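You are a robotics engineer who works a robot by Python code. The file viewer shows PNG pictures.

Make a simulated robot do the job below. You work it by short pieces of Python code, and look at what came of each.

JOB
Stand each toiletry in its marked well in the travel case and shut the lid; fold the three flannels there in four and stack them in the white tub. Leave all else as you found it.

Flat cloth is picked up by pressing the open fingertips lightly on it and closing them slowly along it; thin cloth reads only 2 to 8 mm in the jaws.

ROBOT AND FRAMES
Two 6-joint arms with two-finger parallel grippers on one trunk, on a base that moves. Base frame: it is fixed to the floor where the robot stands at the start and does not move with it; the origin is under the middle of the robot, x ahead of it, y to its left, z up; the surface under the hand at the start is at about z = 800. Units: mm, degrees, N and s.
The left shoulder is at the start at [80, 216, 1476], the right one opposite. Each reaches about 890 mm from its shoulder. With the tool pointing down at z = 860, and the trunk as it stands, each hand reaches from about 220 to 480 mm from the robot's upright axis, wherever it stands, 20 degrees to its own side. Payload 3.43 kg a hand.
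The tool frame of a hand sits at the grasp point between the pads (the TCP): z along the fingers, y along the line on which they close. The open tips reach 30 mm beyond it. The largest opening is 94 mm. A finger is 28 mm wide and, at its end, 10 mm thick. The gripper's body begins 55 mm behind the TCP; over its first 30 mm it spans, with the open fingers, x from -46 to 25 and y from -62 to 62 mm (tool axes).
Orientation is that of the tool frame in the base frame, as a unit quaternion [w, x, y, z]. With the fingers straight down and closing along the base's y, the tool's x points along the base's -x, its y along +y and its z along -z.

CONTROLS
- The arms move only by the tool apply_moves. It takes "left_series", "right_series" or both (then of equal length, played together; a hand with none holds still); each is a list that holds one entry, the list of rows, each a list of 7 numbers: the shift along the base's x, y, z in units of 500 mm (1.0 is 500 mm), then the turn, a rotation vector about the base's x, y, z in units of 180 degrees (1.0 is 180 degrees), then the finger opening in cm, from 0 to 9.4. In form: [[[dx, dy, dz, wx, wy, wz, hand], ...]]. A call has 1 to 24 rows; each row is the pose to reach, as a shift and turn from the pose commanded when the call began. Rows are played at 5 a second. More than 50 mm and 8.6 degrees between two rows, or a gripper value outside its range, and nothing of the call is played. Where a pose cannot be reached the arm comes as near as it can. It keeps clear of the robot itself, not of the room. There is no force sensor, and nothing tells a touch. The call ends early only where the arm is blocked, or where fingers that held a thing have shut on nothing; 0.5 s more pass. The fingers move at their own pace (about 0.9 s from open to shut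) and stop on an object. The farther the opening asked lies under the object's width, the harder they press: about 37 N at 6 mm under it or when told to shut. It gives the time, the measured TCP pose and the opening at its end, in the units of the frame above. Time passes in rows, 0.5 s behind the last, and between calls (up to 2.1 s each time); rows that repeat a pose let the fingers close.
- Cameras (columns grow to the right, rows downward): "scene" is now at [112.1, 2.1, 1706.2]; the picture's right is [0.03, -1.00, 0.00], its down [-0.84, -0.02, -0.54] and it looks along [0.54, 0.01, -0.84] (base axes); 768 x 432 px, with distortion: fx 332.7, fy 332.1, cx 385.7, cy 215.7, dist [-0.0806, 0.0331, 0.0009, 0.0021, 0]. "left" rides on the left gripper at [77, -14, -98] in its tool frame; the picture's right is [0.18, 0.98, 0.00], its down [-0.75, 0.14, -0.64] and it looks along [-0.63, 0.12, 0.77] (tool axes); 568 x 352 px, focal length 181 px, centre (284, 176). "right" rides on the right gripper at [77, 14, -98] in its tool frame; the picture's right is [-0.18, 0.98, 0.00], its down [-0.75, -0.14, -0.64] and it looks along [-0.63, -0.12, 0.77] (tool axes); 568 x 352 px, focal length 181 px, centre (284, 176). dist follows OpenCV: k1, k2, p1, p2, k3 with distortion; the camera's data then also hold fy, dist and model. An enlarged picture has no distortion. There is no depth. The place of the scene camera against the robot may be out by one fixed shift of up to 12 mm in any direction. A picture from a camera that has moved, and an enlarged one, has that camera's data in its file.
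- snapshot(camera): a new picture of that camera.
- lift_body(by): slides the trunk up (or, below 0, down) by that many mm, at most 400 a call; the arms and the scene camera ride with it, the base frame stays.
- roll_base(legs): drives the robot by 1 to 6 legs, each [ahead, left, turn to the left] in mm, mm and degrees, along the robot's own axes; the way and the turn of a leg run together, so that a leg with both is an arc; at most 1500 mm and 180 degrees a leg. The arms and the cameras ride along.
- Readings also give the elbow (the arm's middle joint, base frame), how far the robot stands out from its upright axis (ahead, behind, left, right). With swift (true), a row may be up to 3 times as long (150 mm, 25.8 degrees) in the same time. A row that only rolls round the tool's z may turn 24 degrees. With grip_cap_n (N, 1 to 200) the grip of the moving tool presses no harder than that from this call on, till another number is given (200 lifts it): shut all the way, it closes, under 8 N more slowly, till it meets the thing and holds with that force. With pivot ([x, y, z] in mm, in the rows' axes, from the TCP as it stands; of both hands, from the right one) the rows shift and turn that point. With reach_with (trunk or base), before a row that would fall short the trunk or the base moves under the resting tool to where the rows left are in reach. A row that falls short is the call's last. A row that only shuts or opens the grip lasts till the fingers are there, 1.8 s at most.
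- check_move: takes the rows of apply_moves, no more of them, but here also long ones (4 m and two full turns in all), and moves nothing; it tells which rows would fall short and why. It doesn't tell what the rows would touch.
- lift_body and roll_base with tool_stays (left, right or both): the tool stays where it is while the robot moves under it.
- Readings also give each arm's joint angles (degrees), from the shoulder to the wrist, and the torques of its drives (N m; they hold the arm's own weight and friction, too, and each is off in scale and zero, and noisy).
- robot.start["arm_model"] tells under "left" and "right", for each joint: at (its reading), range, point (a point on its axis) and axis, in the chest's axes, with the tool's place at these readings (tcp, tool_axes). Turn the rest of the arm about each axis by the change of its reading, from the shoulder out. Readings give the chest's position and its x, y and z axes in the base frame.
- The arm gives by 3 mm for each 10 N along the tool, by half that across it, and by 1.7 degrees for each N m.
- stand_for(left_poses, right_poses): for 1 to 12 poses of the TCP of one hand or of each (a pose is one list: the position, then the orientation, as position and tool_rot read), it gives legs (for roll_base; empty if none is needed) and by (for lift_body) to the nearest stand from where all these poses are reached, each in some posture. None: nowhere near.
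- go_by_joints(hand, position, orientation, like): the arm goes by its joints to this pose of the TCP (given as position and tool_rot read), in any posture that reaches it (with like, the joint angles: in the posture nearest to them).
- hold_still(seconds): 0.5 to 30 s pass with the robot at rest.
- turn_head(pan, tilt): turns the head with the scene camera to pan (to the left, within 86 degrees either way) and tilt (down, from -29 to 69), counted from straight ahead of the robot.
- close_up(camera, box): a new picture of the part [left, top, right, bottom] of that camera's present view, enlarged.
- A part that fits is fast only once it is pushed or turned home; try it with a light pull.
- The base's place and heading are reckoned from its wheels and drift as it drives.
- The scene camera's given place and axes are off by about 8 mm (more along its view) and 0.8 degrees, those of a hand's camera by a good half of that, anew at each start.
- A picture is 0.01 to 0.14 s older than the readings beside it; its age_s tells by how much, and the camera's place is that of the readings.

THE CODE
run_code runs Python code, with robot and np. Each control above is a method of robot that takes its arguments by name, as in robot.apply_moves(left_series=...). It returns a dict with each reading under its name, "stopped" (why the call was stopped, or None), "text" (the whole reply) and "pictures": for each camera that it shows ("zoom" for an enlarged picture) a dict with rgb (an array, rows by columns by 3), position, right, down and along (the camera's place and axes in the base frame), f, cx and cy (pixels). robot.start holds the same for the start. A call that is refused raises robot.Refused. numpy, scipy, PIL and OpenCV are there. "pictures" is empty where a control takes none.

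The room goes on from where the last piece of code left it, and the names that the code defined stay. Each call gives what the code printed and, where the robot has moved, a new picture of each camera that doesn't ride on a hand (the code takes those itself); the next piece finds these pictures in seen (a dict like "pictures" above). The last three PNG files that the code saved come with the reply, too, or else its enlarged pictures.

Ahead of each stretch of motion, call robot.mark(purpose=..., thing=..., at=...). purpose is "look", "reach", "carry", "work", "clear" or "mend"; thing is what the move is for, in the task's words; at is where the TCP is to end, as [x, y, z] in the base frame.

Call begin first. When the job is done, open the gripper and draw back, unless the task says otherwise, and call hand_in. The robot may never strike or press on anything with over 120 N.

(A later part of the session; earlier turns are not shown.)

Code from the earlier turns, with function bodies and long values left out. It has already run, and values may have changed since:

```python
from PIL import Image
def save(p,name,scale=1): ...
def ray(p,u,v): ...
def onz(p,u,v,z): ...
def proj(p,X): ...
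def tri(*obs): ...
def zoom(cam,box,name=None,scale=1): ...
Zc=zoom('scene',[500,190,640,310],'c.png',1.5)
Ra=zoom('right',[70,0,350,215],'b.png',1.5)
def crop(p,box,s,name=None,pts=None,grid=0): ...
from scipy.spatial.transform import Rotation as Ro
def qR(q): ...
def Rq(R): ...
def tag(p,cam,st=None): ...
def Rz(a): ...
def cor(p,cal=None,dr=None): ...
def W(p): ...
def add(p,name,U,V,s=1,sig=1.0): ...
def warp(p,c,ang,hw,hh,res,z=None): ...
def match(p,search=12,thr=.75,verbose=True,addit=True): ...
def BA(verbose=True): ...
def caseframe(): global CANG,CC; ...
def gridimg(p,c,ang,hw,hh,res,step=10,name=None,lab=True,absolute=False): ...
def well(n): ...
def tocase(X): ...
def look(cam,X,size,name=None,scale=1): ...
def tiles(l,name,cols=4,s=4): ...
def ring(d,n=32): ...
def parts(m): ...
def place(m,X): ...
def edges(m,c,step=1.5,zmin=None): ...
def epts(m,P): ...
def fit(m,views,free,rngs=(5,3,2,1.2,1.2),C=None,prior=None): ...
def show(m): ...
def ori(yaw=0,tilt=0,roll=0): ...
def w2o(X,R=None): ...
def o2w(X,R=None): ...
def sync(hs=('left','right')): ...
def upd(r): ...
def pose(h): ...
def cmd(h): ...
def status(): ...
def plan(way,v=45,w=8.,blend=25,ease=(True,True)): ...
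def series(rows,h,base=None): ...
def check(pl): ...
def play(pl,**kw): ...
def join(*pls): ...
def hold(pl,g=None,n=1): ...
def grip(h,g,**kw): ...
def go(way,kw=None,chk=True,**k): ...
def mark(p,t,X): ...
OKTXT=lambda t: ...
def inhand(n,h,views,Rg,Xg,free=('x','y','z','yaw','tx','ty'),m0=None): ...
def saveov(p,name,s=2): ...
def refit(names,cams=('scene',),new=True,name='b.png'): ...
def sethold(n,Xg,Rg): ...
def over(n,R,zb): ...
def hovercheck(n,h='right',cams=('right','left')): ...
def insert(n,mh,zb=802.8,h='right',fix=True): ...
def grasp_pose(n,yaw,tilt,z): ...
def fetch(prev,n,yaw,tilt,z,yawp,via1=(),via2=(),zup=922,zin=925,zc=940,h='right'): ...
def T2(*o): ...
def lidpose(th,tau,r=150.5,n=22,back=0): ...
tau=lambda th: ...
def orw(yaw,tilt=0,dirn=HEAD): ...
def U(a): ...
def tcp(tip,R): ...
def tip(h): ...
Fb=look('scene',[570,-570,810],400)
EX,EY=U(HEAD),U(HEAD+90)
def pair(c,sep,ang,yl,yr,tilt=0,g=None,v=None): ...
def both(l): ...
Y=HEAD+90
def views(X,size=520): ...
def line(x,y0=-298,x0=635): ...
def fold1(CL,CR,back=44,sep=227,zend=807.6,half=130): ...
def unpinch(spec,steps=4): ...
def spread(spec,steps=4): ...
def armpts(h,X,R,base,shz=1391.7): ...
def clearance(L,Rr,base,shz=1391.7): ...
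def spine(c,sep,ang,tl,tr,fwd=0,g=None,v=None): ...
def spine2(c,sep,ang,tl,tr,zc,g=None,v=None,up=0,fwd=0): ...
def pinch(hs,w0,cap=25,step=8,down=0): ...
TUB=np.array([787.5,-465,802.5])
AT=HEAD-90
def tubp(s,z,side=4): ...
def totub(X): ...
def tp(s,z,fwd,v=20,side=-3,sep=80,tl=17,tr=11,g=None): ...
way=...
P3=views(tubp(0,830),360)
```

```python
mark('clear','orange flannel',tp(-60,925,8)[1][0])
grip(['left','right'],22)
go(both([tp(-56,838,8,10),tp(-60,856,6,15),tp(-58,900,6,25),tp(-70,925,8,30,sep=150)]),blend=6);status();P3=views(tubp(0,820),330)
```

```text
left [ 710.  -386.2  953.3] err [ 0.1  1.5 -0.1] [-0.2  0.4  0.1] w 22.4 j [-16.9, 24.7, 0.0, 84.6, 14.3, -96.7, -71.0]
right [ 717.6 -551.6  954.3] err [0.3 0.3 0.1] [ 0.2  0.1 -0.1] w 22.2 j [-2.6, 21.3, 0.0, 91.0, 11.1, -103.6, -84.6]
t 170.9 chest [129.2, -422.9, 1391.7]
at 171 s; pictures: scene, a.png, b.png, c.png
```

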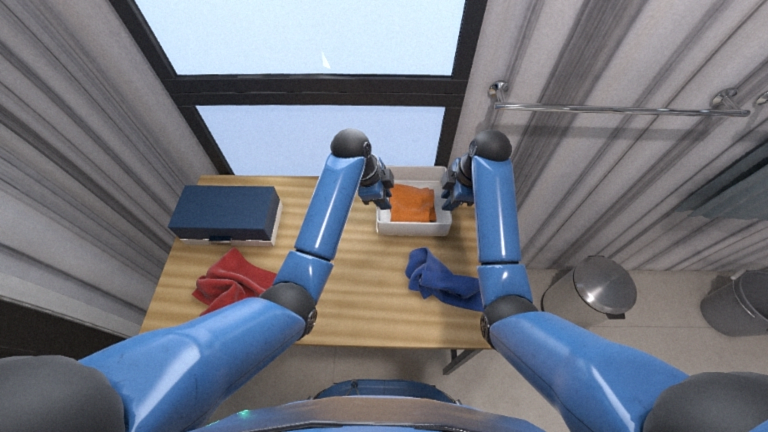

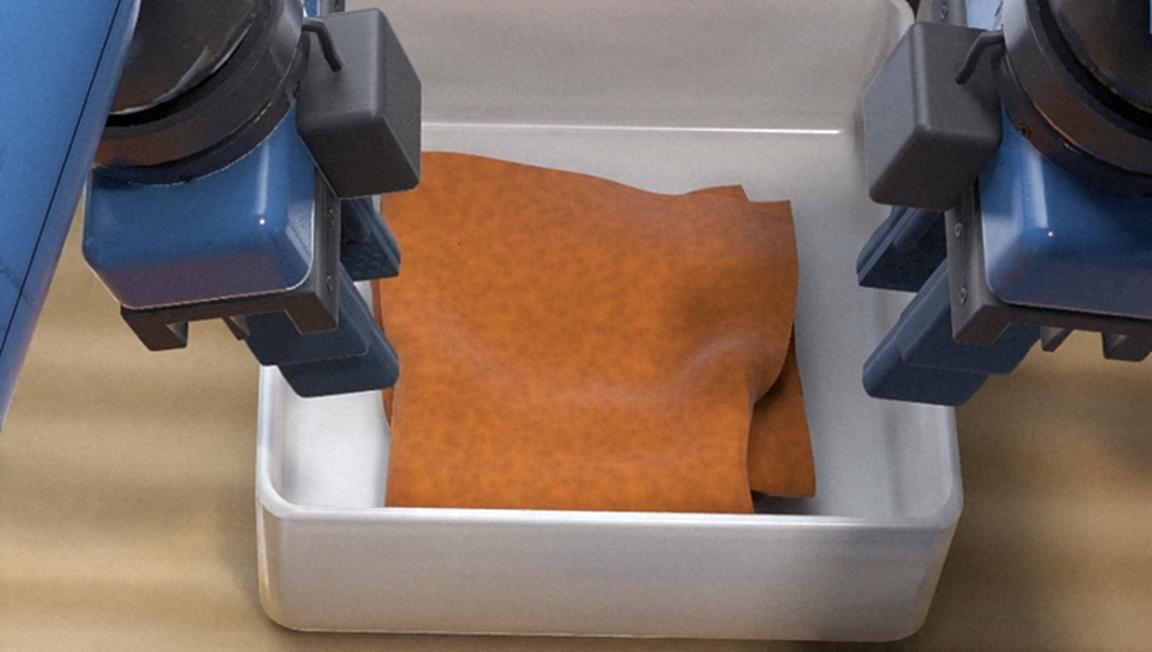

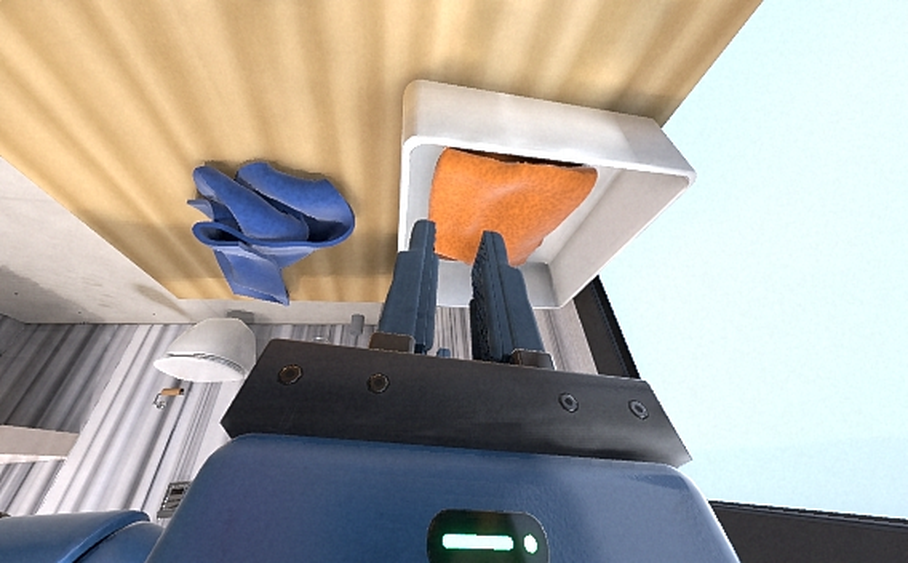

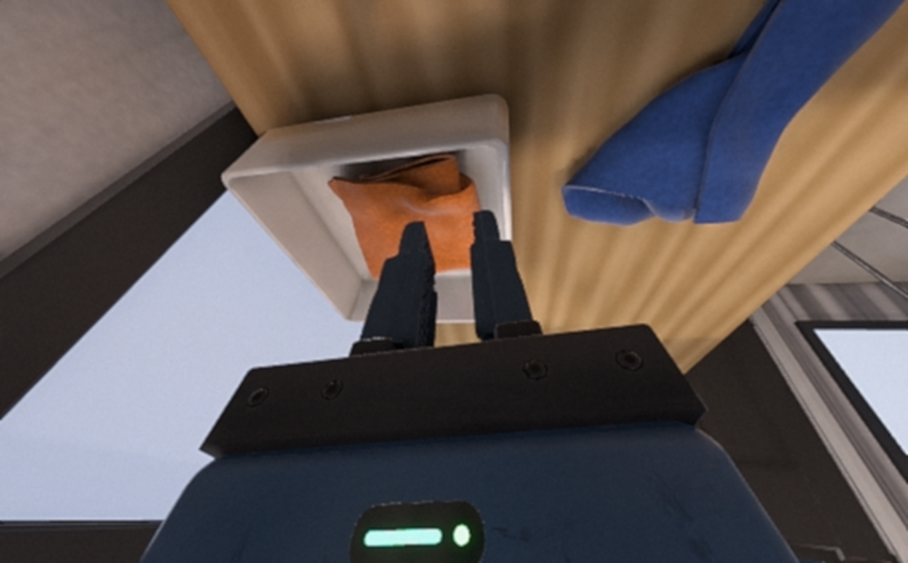

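```python
Or=look('right',tubp(-5,815),220);Ol=look('left',tubp(-5,815),220)
im=Image.new('RGB',(1136,352));im.paste(Image.fromarray(Or['rgb']),(0,0));im.paste(Image.fromarray(Ol['rgb']),(568,0));im.save('a.png')
Bl=look('left',[575,-540,815],260,'b.png',2);Bs=look('scene',[570,-560,810],300,'c.png',1.7)
Br=look('right',[560,-600,815],400)
```

```text
at 171 s; pictures: a.png, b.png, c.png
```

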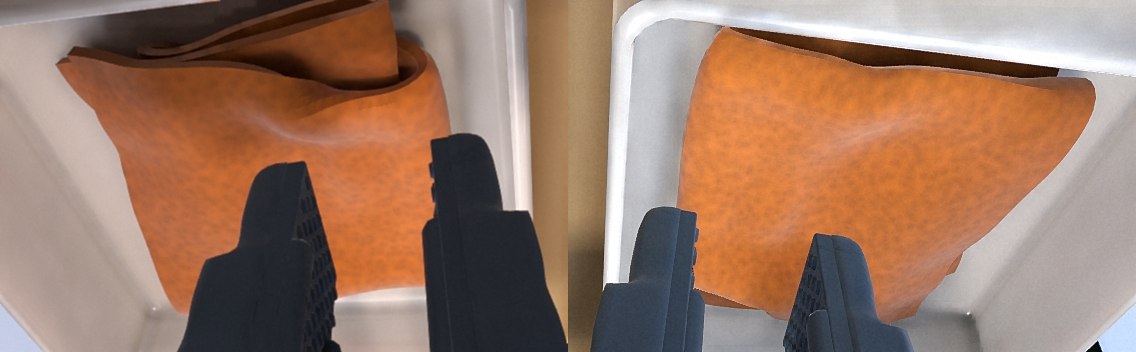

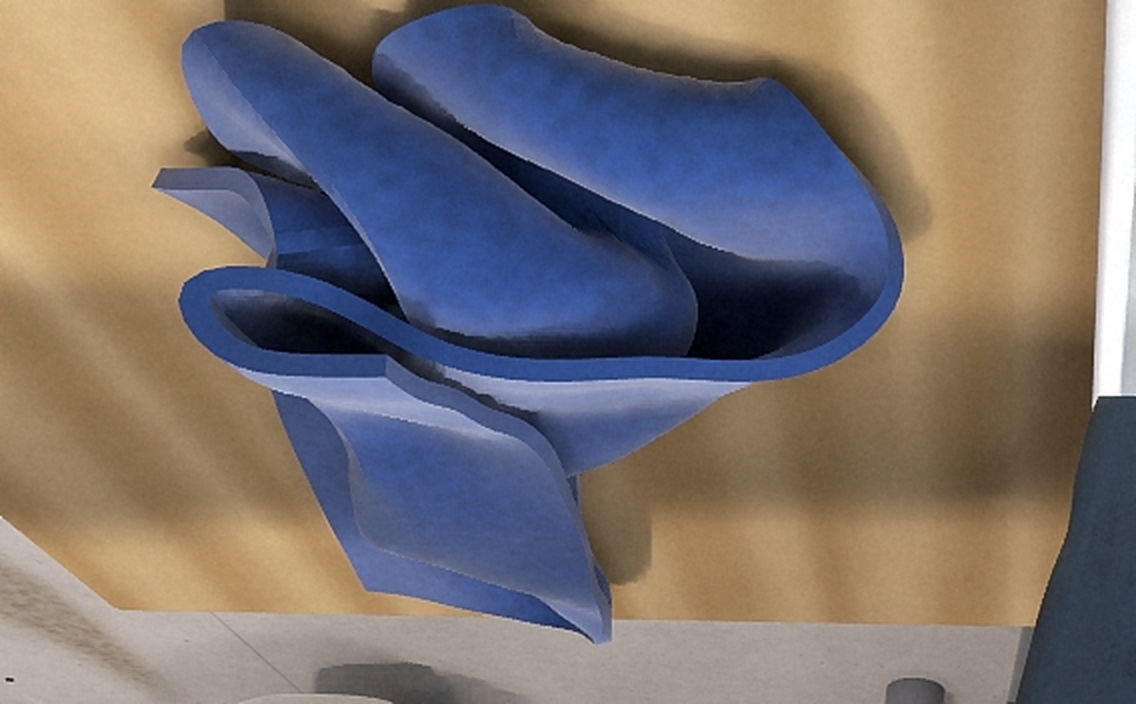

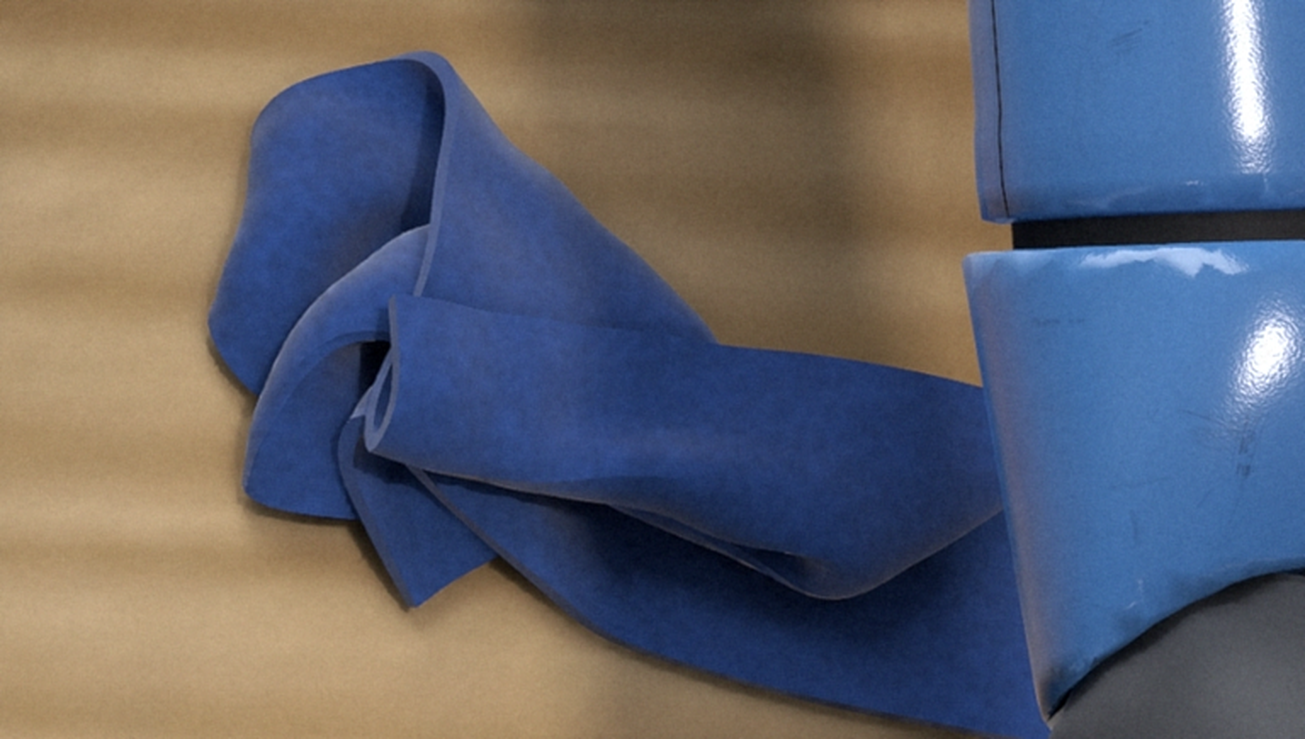

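```python
for k,(p,u,v,z) in dict(low=(Or,140,50,808),top=(Or,58,63,822),lowL=(Ol,1058-568,70,808),topL=(Ol,1093-568,85,826)).items(): print(k,totub(onz(W(p),u,v,z)))
print(totub(T2((P3[0],742,185,1.5),(Or,57,65,1))[0]),totub(T2((P3[0],791,201,1.5),(Or,73,48,1))[0]),totub(T2((P3[0],815,496,1.5),(Or,388,0,1))[0]))
def enh(p,name,box=None,s=2,gam=.55):
    a=p['rgb'].astype('f4')/255;im=Image.fromarray((np.clip(a**gam*1.1,0,1)*255).astype('u1'))
    if box: im=im.crop(box)
    im.resize((int(im.width*s),int(im.height*s)),Image.BICUBIC).save(name)
B1=look('scene',[535,-515,820],150);enh(B1,'a.png',(180,60,600,400),3)
B2=look('left',[535,-510,820],120);enh(B2,'b.png',None,2)
enh(Ra,'c.png',(0,210,200,352),5)
```

```text
low [ 33.7 -51.3 808. ]
top [ 56.1 -57.8 822. ]
lowL [ 55.1  55.  808. ]
topL [ 57.1  62.6 826. ]
[ 64.1 -51.7 812.7] [ 46.1 -64.7 827. ] [-58.2 -66.4 822. ]
at 171 s; pictures: a.png, b.png, c.png
```

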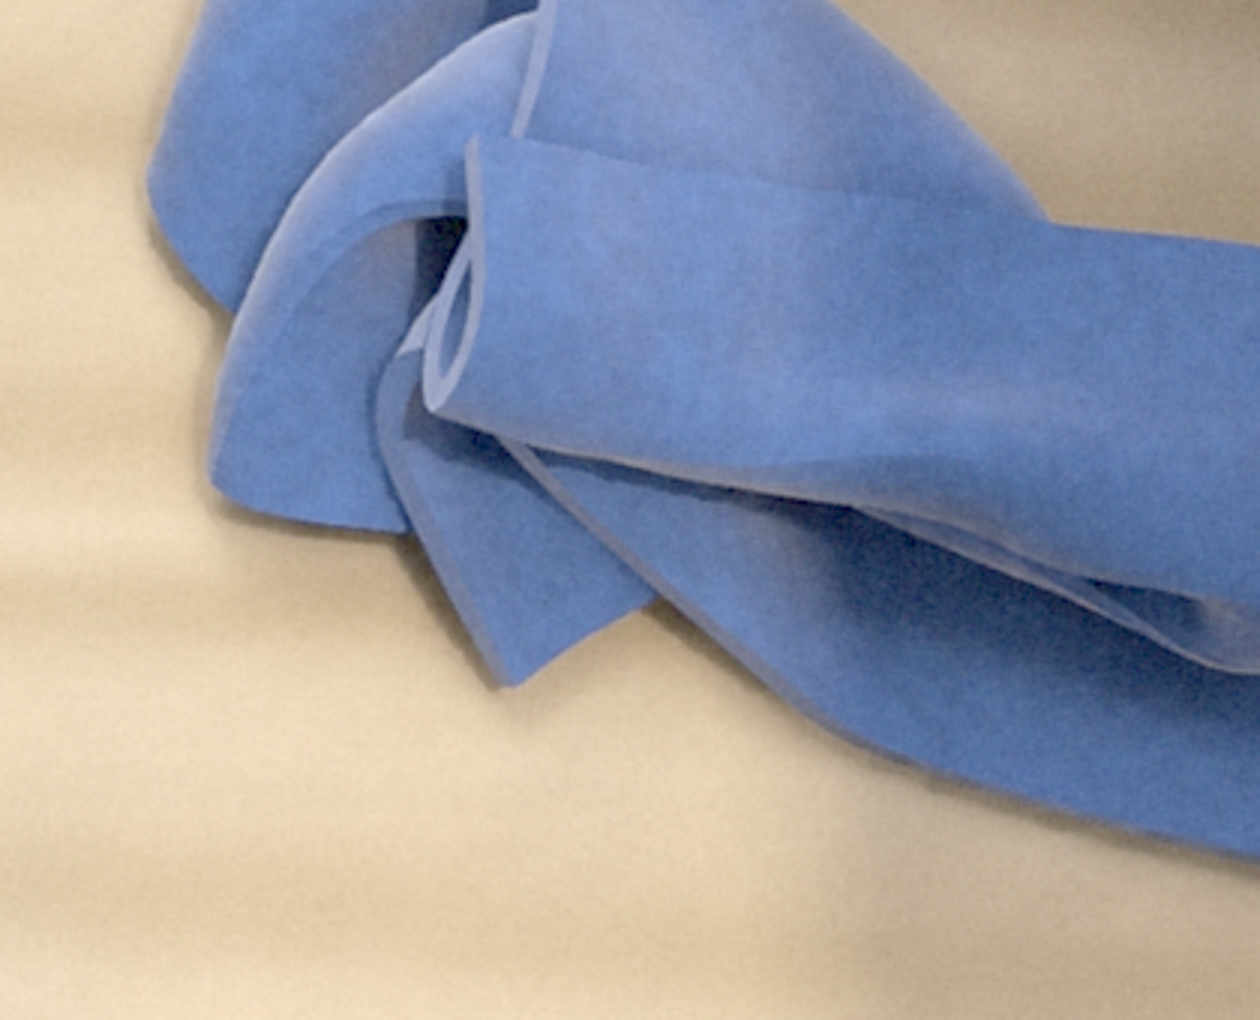

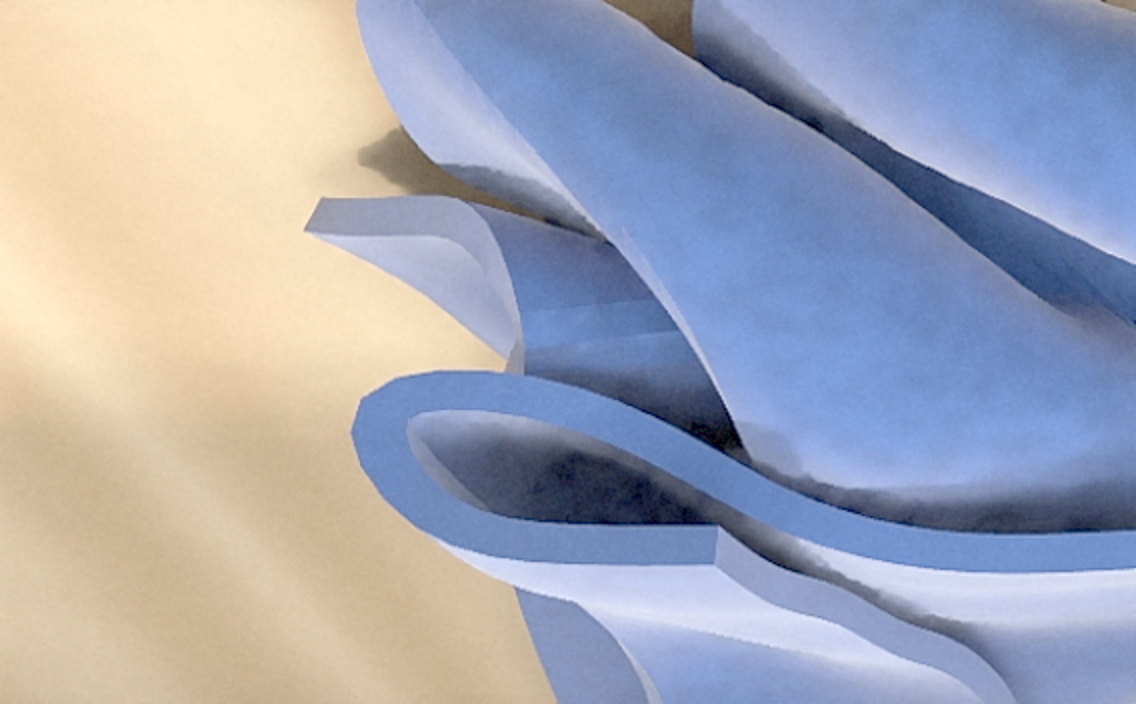

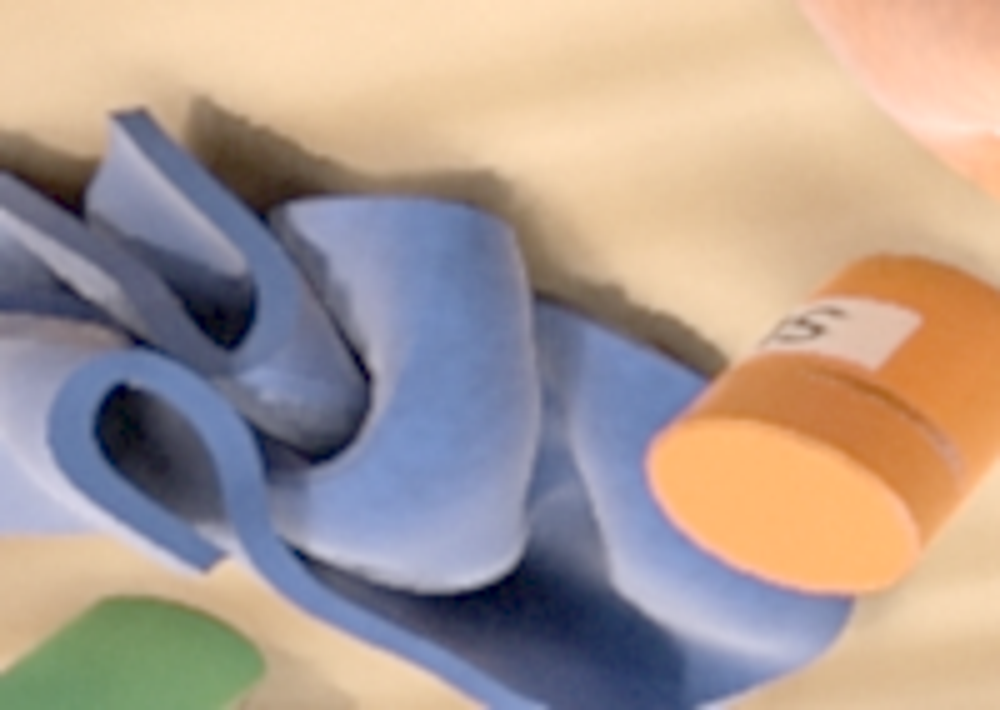

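```python
sc=lambda U_,V_:(B1,U_/3+180,V_/3+60,1)
ra=lambda U_,V_:(Ra,U_/5,V_/5+210,1)
print('K',T2(sc(513,684),(B2,305,232,2),ra(110,116)))
def curve3(pa,pts,pb,poly):
    """3D points of a curve from picks in one picture and a polyline in another"""
    poly=np.array(poly,float);D=np.concatenate([np.linspace(a,b,30) for a,b in zip(poly,poly[1:])]);A,Bc=W(pa),W(pb);out=[]
    for u,v in pts:
        r=[tri((A,u,v),(Bc,a,b)) for a,b in D];i=int(np.argmin([sum(x[1]) for x in r]));out.append((r[i][0].round(1),r[i][1][0]))
    return out
le=[sc(*p)[1:3] for p in[(470,615),(425,530),(392,460),(385,390)]]
for x in curve3(B1,le,Ra,[ra(*p)[1:3] for p in[(125,115),(200,195),(255,250),(275,295),(265,335),(235,360)]]):print('left edge',x)
re_=[sc(*p)[1:3] for p in[(560,648),(610,620),(655,600)]]
for x in curve3(B1,re_,B2,[(305/2,232/2),(370/2,260/2),(440/2,305/2),(505/2,355/2)]):print('right edge',x)
ne=[sc(*p)[1:3] for p in[(510,445),(600,530),(680,605)]]
for x in curve3(B1,ne,Ra,[ra(*p)[1:3] for p in[(0,185),(70,225),(125,275),(175,335),(215,365)]]):print('C1 edge',x)
print('roll',onz(W(B1),*sc(405,532)[1:3],803).round(),onz(W(B1),*sc(215,480)[1:3],812).round(),'loop',T2(sc(432,410),(B2,355,430,2)))
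print('C1',T2((Fb,611,392,1),(Zc,820,457,1.5),(Bl,367,590,2)))
gridimg(W(Fb),[560,-570,804],0,150,110,.25,20,'a.png',absolute=True)
```

```text
K (array([ 508.06651699, -503.94259415,  808.88867811]), [0.4, 1.1, 0.9])
left edge (array([ 516.5, -497.6,  811.4]), 0.1)
left edge (array([ 526. , -491. ,  816.7]), 0.0)
left edge (array([ 533.3, -485.9,  822.4]), 0.0)
left edge (array([ 539.2, -484. ,  832.4]), 0.0)
right edge (array([ 513.4, -509.8,  809.3]), 0.0)
right edge (array([ 517.7, -516.5,  809.4]), 0.0)
right edge (array([ 520.6, -522.4,  809.7]), 0.2)
C1 edge (array([ 534.3, -501.1,  828.1]), 0.0)
C1 edge (array([ 526.9, -514.2,  818.5]), 0.0)
C1 edge (array([ 519.6, -525.6,  811.9]), 0.0)
roll [ 530. -489.  803.] [ 533. -463.  812.] loop (array([ 531.72177275, -489.6723913 ,  848.46069559]), [1.2, 1.2])
C1 (array([ 484.59203318, -677.25690062,  803.4066602 ]), [0.4, 0.3, 0.6])
at 171 s; pictures: a.png
```

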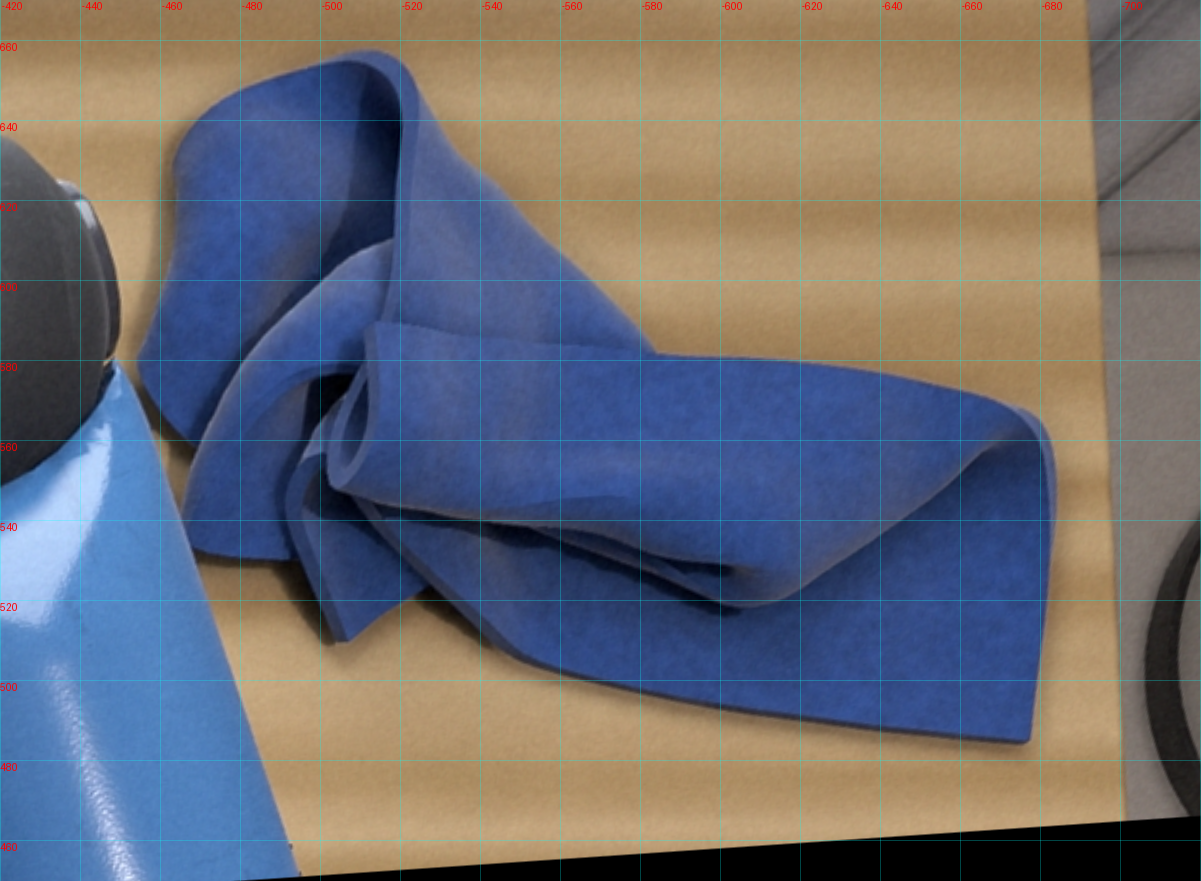

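```python
C1=np.array([484.6,-677.3,803.4]);g1=C1+15*U(-6)+(6+16)*U(84);g1[2]=801.6;R1=ori(-6)
XL,RL=cmd('left');RLr=ori(-87.4,35)
way={'right':[(tcp([600,-610,915],ori(45,5)),ori(45,5),32),(tcp(g1+[0,0,60],R1),R1),(tcp(g1+[0,0,7],R1),None,None,25),(tcp(g1,R1),None,None,6)],
     'left':[(tcp([670,-310,930],RLr),orw(-87.4,5)*Ro.from_euler('y',0),32),(tcp([620,-215,930],RLr),RLr),(None,None),(None,None)]}
way['left'][0]=(tcp([670,-310,930],ori(-87.4,25)),ori(-87.4,25),32)
pl=plan(way,blend=15);t=check(pl);print(len(pl['left']),t)
if OKTXT(t):
    mark('reach','blue flannel',tcp(g1,R1));play(pl);status()
    pinch(['right'],32,step=7);status();look('right',tip('right'),160,'b.png',1.6)
```

```text
18 every row is in reach
left [ 618.6 -197.   954.9] err [-0.6  0.9  0.3] [ 0.1  0.2 -0. ] w 32.3 j [14.1, 13.9, 0.0, 96.1, 37.5, -114.6, -89.4]
right [ 501.5 -656.3  833.8] err [-0.3  0.7  2.2] [-0.  -0.1 -0.1] w 32.2 j [6.8, -11.6, 0.0, 109.9, 0.0, -98.2, 2.1]
t 174.7 chest [128.0, -422.5, 1391.9]
left [ 618.6 -196.8  954.5] err [-0.6  1.1 -0.1] [ 0.1  0.2 -0. ] w 32.3 j [14.1, 13.9, 0.0, 96.1, 37.5, -114.5, -89.4]
right [ 501.9 -655.9  833.8] err [0.1 1.1 2.4] [ 0.  0. -0.] w 3.4 j [6.8, -11.5, 0.0, 109.8, 0.1, -98.4, 2.0]
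t 177.8 chest [128.0, -422.4, 1391.7]
at 178 s; pictures: scene, b.png
```

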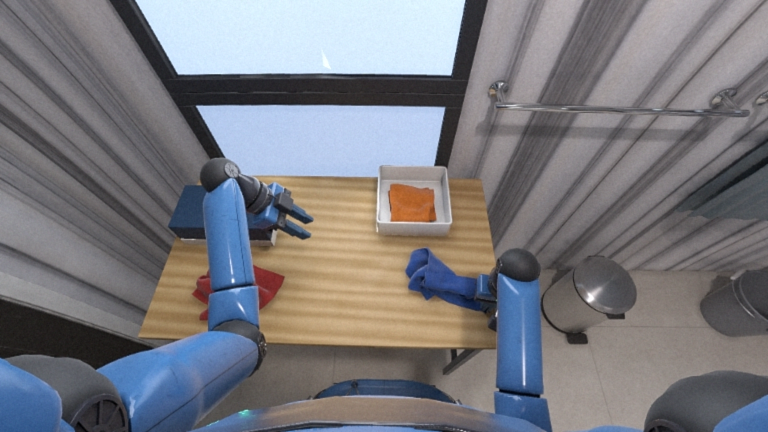

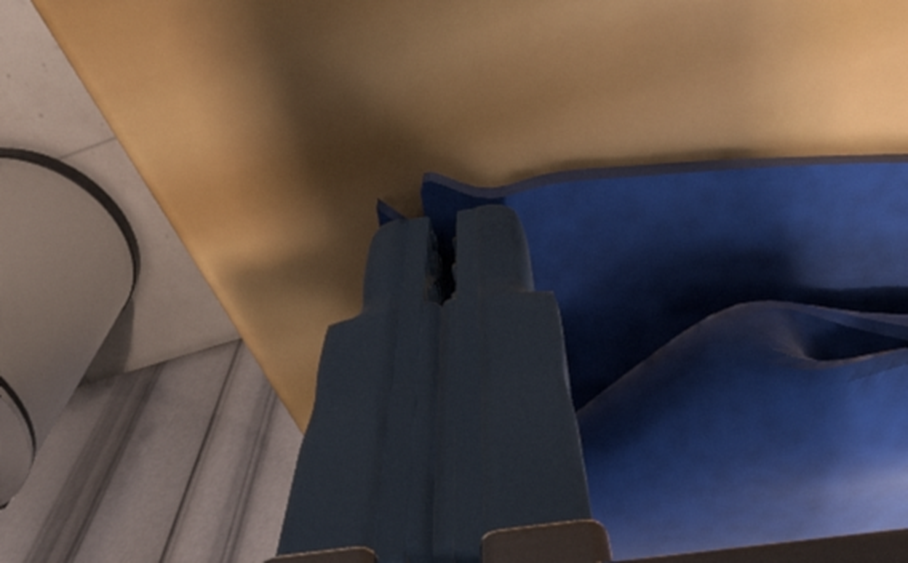

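```python
p=look('right',tip('right'),70);enh(p,'a.png',None,1.8)
mark('work','blue flannel',[580,-400,1150])
X,R=cmd('right');go({'right':[(X+[0,8,45],None,None,20)]});status()
p=look('right',tip('right'),130);enh(p,'b.png',None,1.8)
p=look('left',tip('right'),160);enh(p,'c.png',None,1.8)
```

```text
left [ 619.2 -197.1  954.4] err [ 0.   0.8 -0.2] [0.1 0.3 0.1] w 32.3 j [14.1, 13.9, 0.0, 96.1, 37.5, -114.6, -89.4]
right [ 501.4 -647.8  877.3] err [-0.4  1.2  0.9] [ 0.1  0.1 -0. ] w 3.2 j [5.1, -11.0, 0.0, 117.3, 0.1, -106.4, 3.6]
t 179.0 chest [128.9, -422.9, 1391.7]
at 179 s; pictures: scene, a.png, b.png, c.png
```

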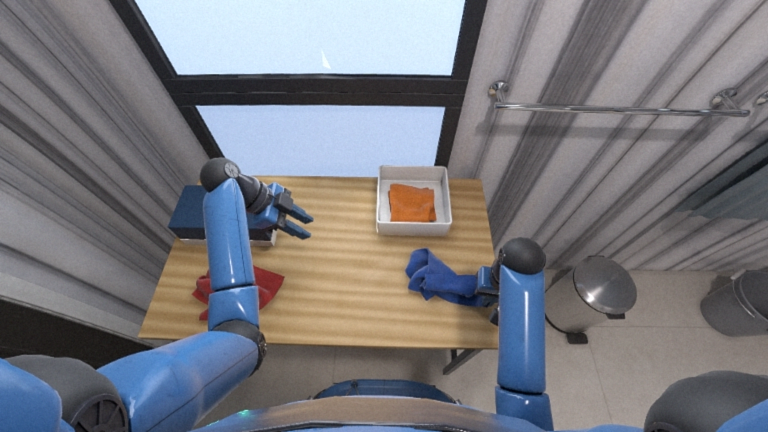

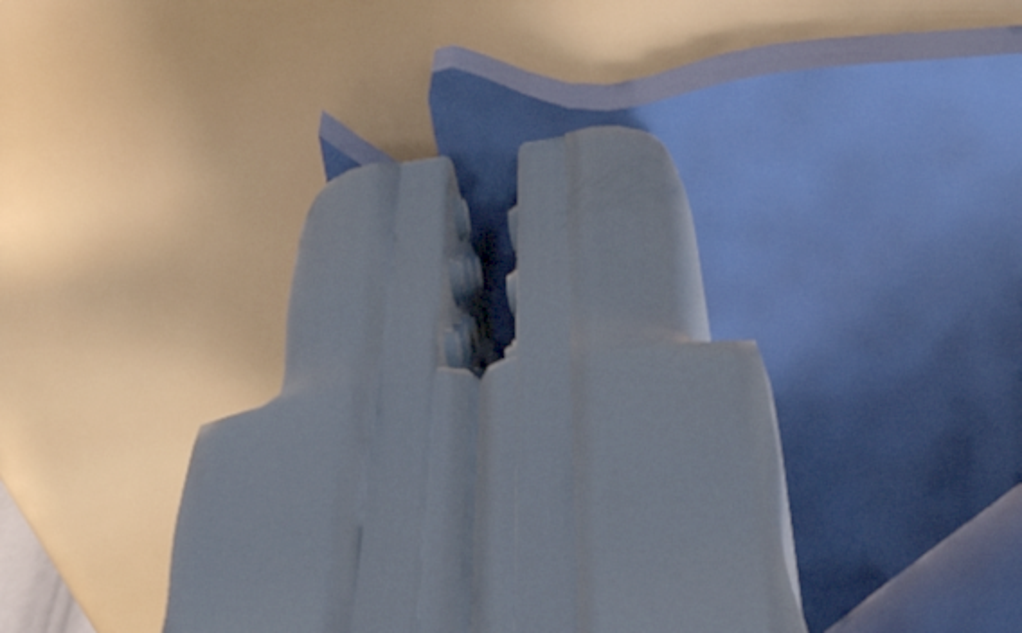

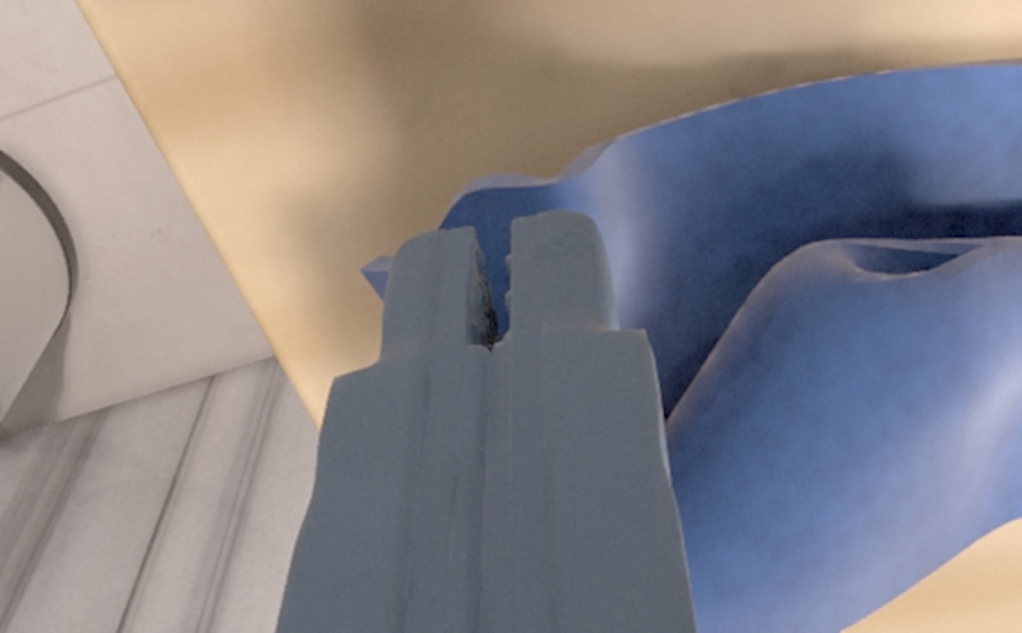

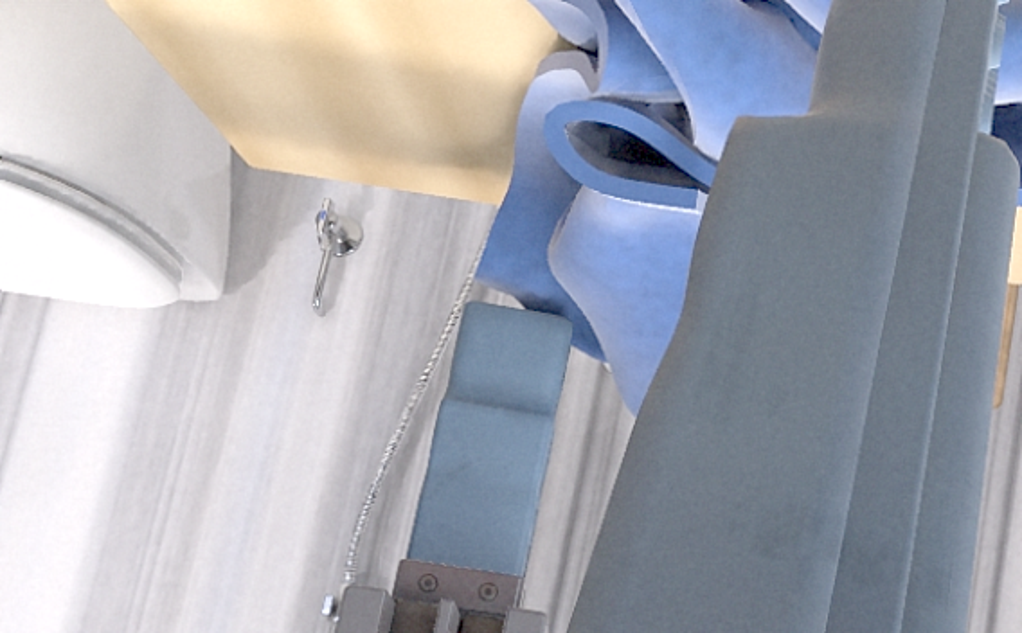

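```python
def rp(X,yaw,T,v=None):
    R=orw(yaw,T);return (tcp(X,R),R,None)+(() if v is None else (v,))
pl=plan({'right':[rp([540,-585,930],20,14),rp([570,-510,1030],55,30),rp([585,-410,1120],Y,44)]},v=40);t=check(pl);print(len(pl['right']),t)
if OKTXT(t):
    play(pl);status();P3=views([585,-390,950],560)
```

```text
15 every row is in reach
left [ 619.  -197.2  954.4] err [-0.2  0.7 -0.2] [0.1 0.3 0.1] w 32.3 j [14.1, 13.9, 0.0, 96.1, 37.5, -114.6, -89.4]
right [ 563.6 -410.4 1142.5] err [-0.6  0.5  0.9] [ 0.  -0.   0.1] w 3.0 j [-44.6, 9.7, 0.0, 138.1, -31.4, -110.3, -66.5]
t 182.5 chest [128.7, -423.0, 1391.7]
at 184 s; pictures: scene, a.png, b.png, c.png
```

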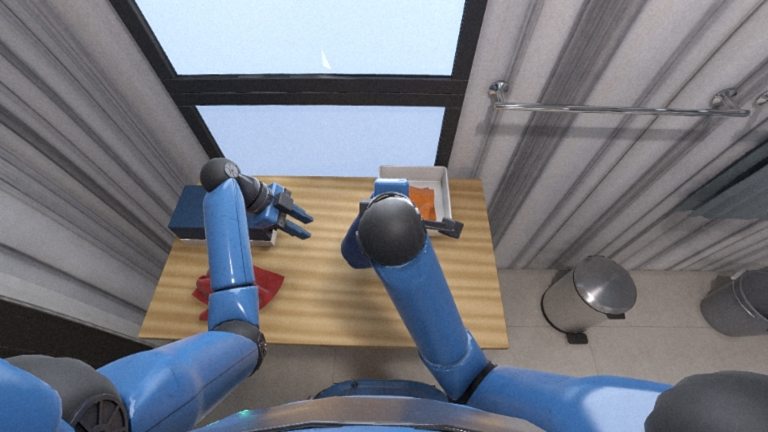

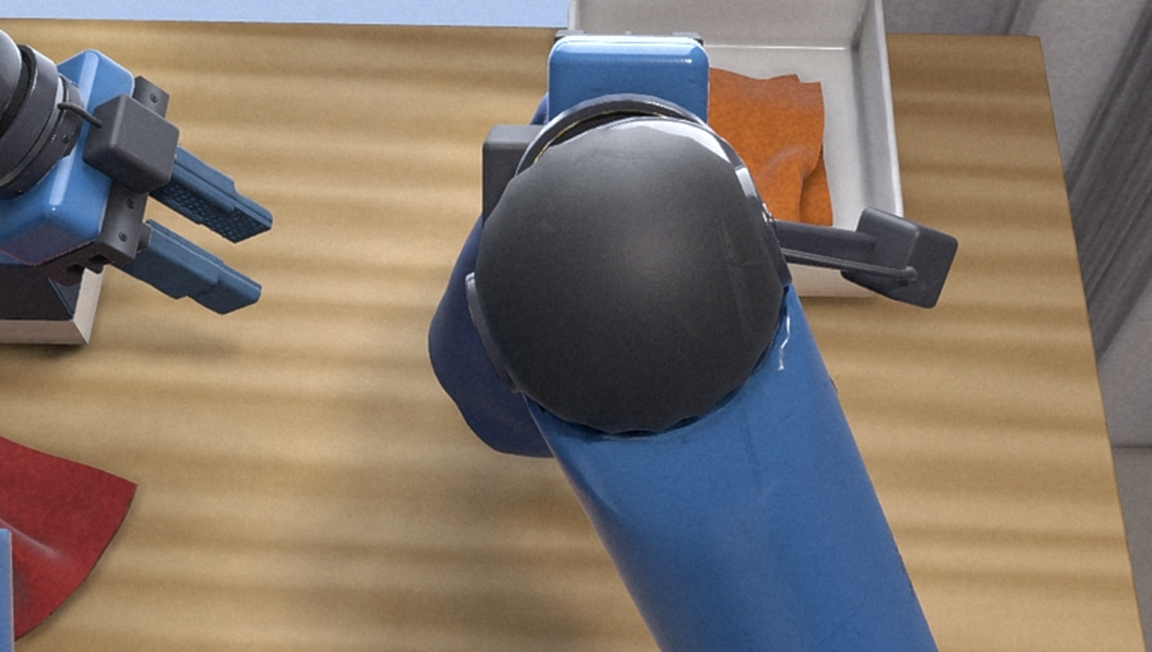

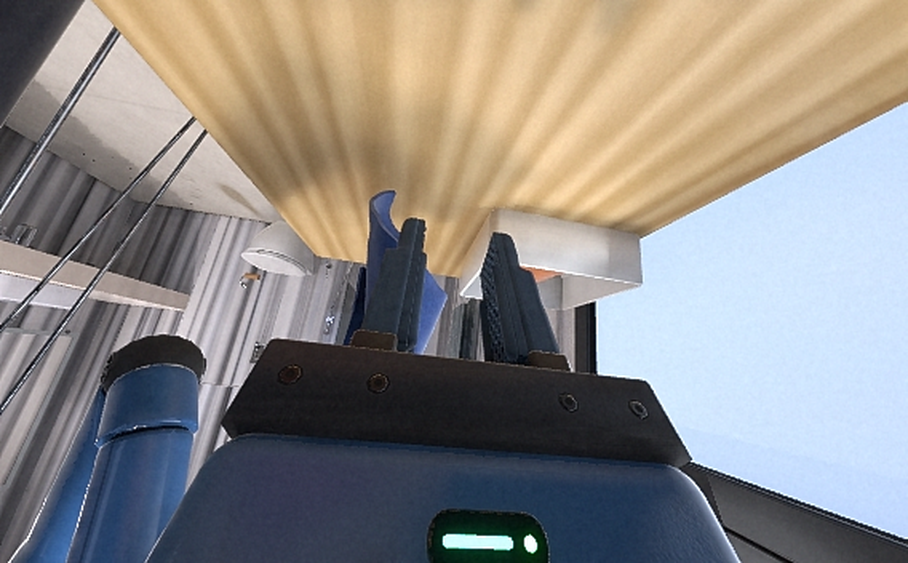

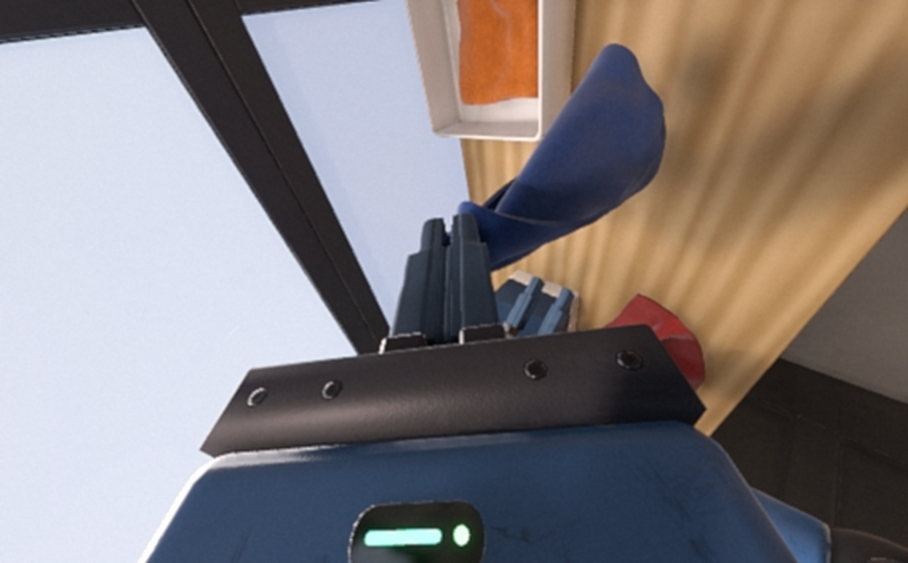

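```python
HL=tag(zoom('left',[190,105,330,235]),'left');enh(HL,'a.png',None,2.2,.7)
HR=tag(zoom('right',[270,15,440,185]),'right');enh(HR,'b.png',None,2.2,.6)
HS=tag(zoom('scene',[325,170,425,280]),'scene');enh(HS,'c.png',None,1.7,.6)
print(W(HL)['position'],W(HR)['position'],tip('right'))
for u,v in[(447,296),(392,192)]:
    o,d=ray(W(P3[1]),u/1.6,v/1.6);print([(o+d*(y-o[1])/d[1]).round() for y in(-340,-380,-420,-460)])
```

```text
[598.20192094 -77.3267267  987.00368772] [ 491.32241448 -490.55248522 1200.882372  ] [ 584.40598887 -409.42828676 1120.92876608]
[array([ 638., -340.,  926.]), array([ 644., -380.,  916.]), array([ 650., -420.,  907.]), array([ 656., -460.,  898.])]
[array([ 570., -340.,  830.]), array([ 566., -380.,  806.]), array([ 562., -420.,  782.]), array([ 557., -460.,  758.])]
at 188 s; pictures: a.png, b.png, c.png
```

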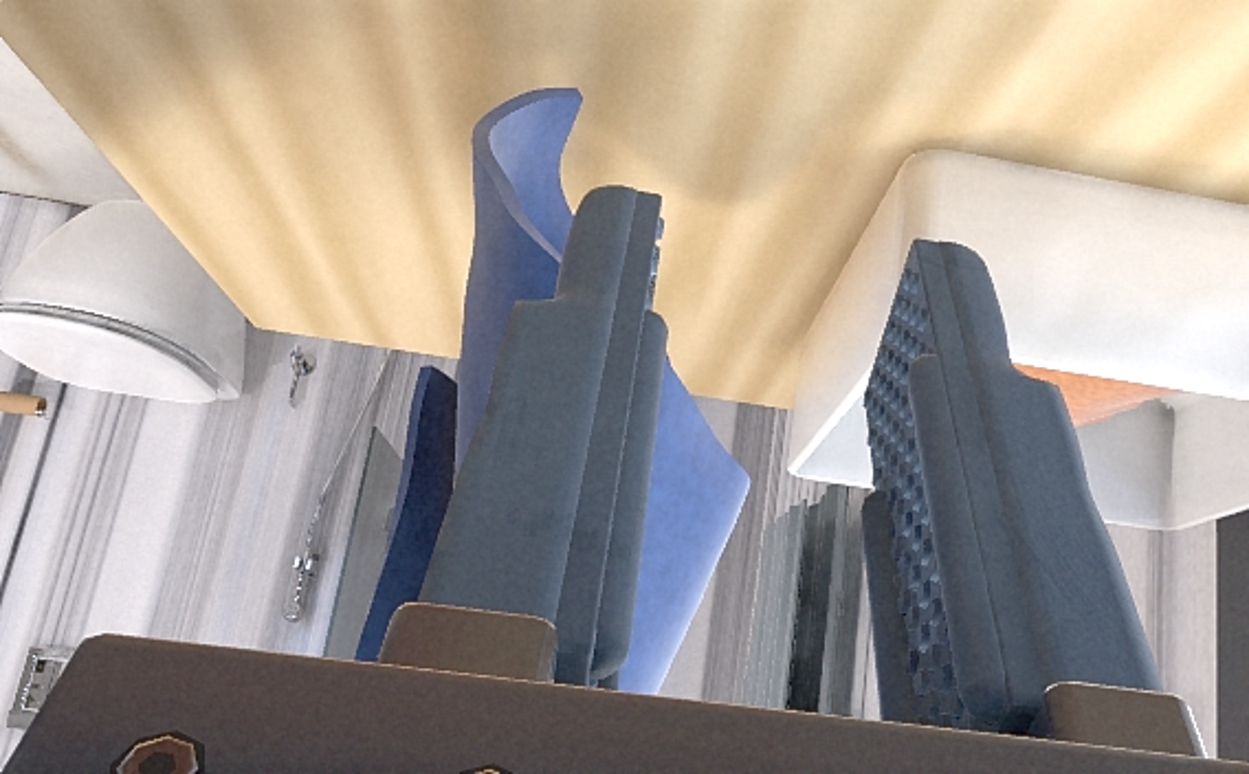

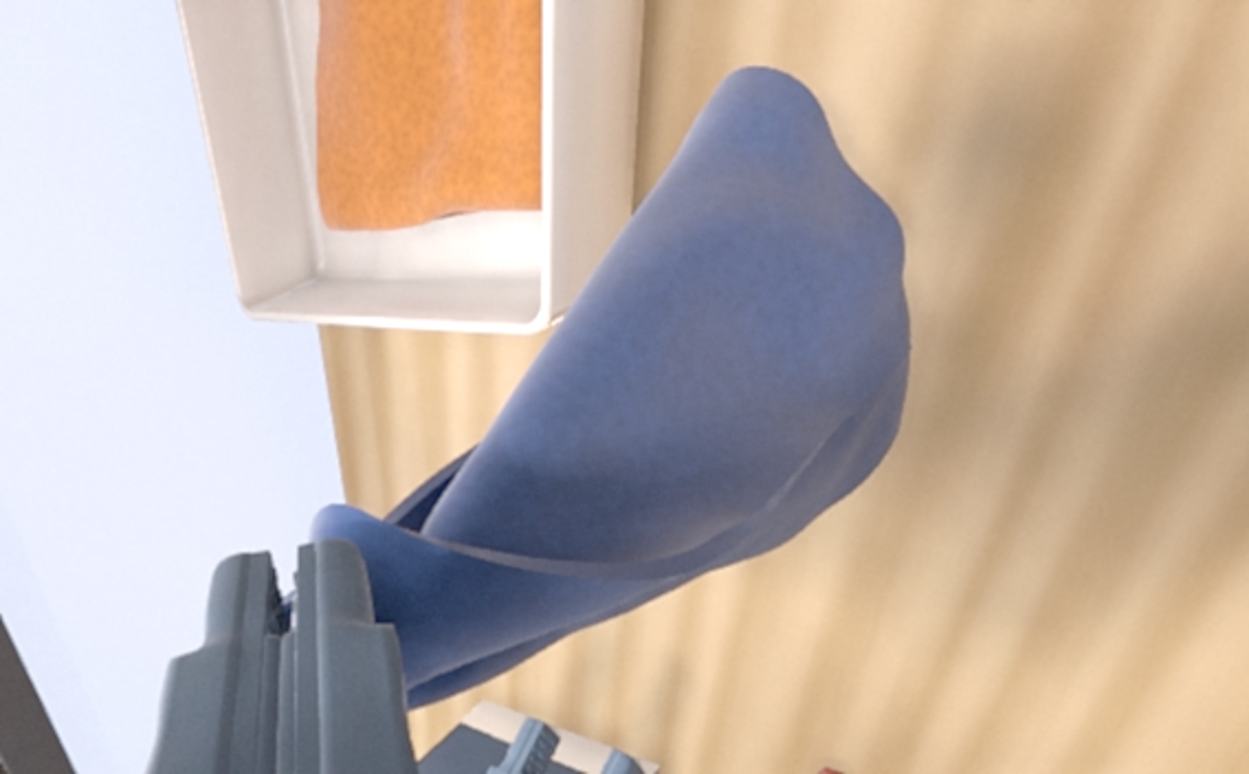

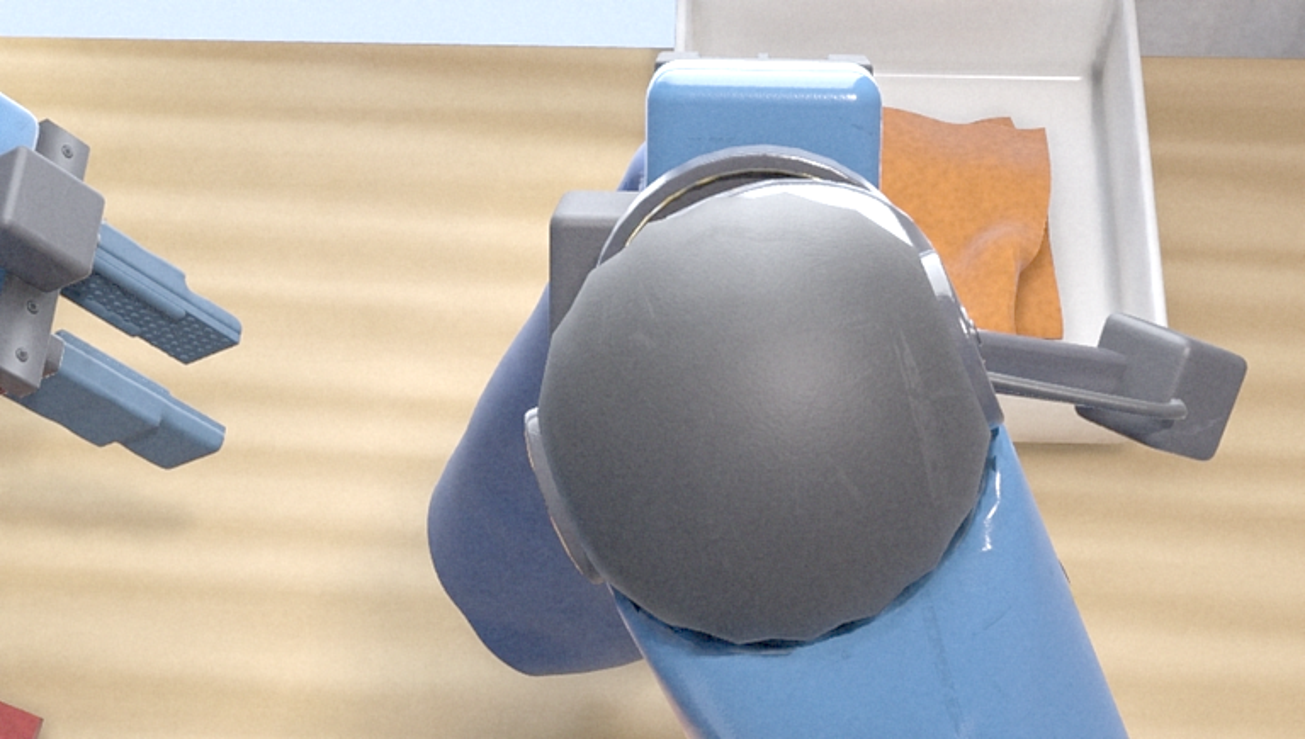

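```python
print('C3',T2((HL,424,367,2.2),(HR,911,347,2.2)))
for x in curve3(HL,[(u/2.2,v/2.2) for u,v in[(422,372),(410,430),(398,490),(380,570),(360,650)]],HR,[(u/2.2,v/2.2) for u,v in[(911,347),(880,385),(830,440),(790,495),(720,545),(620,570),(500,555),(385,520)]]):print('E2',x,np.linalg.norm(x[0]-tip('right')).round())
for u,v in[(424,367),(455,385),(750,485)]:
    o,d=ray(W(HL),u/2.2,v/2.2);print([((o+d*(y-o[1])/d[1]).round(),(proj(W(HR),o+d*(y-o[1])/d[1])[0]*2.2).round()) for y in(-380,-410,-440,-470)])
```

```text
C3 (array([ 549.94982994, -387.79933409,  897.14875721]), [0.5, 0.5])
E2 (array([ 549.6, -388.3,  898.6]), 0.5) 226.0
E2 (array([ 549.2, -388.6,  915.9]), 0.0) 209.0
E2 (array([ 549.8, -385.5,  933.9]), 0.0) 192.0
E2 (array([ 549.7, -384.7,  956.3]), 0.0) 170.0
E2 (array([ 549.7, -380.2,  977.9]), 0.0) 150.0
[(array([ 551., -380.,  899.]), array([899., 377.])), (array([ 546., -410.,  891.]), array([964., 258.])), (array([ 541., -440.,  882.]), array([1039.,  119.])), (array([ 537., -470.,  873.]), array([1130.,  -46.]))]
[(array([ 560., -380.,  903.]), array([860., 377.])), (array([ 556., -410.,  895.]), array([917., 261.])), (array([ 552., -440.,  886.]), array([983., 125.])), (array([ 549., -470.,  878.]), array([1061.,  -35.]))]
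[(array([ 647., -380.,  918.]), array([577., 362.])), (array([ 651., -410.,  912.]), array([581., 263.])), (array([ 656., -440.,  905.]), array([585., 154.])), (array([ 661., -470.,  898.]), array([590.,  34.]))]
at 188 s; pictures: none, as the robot has not moved
```

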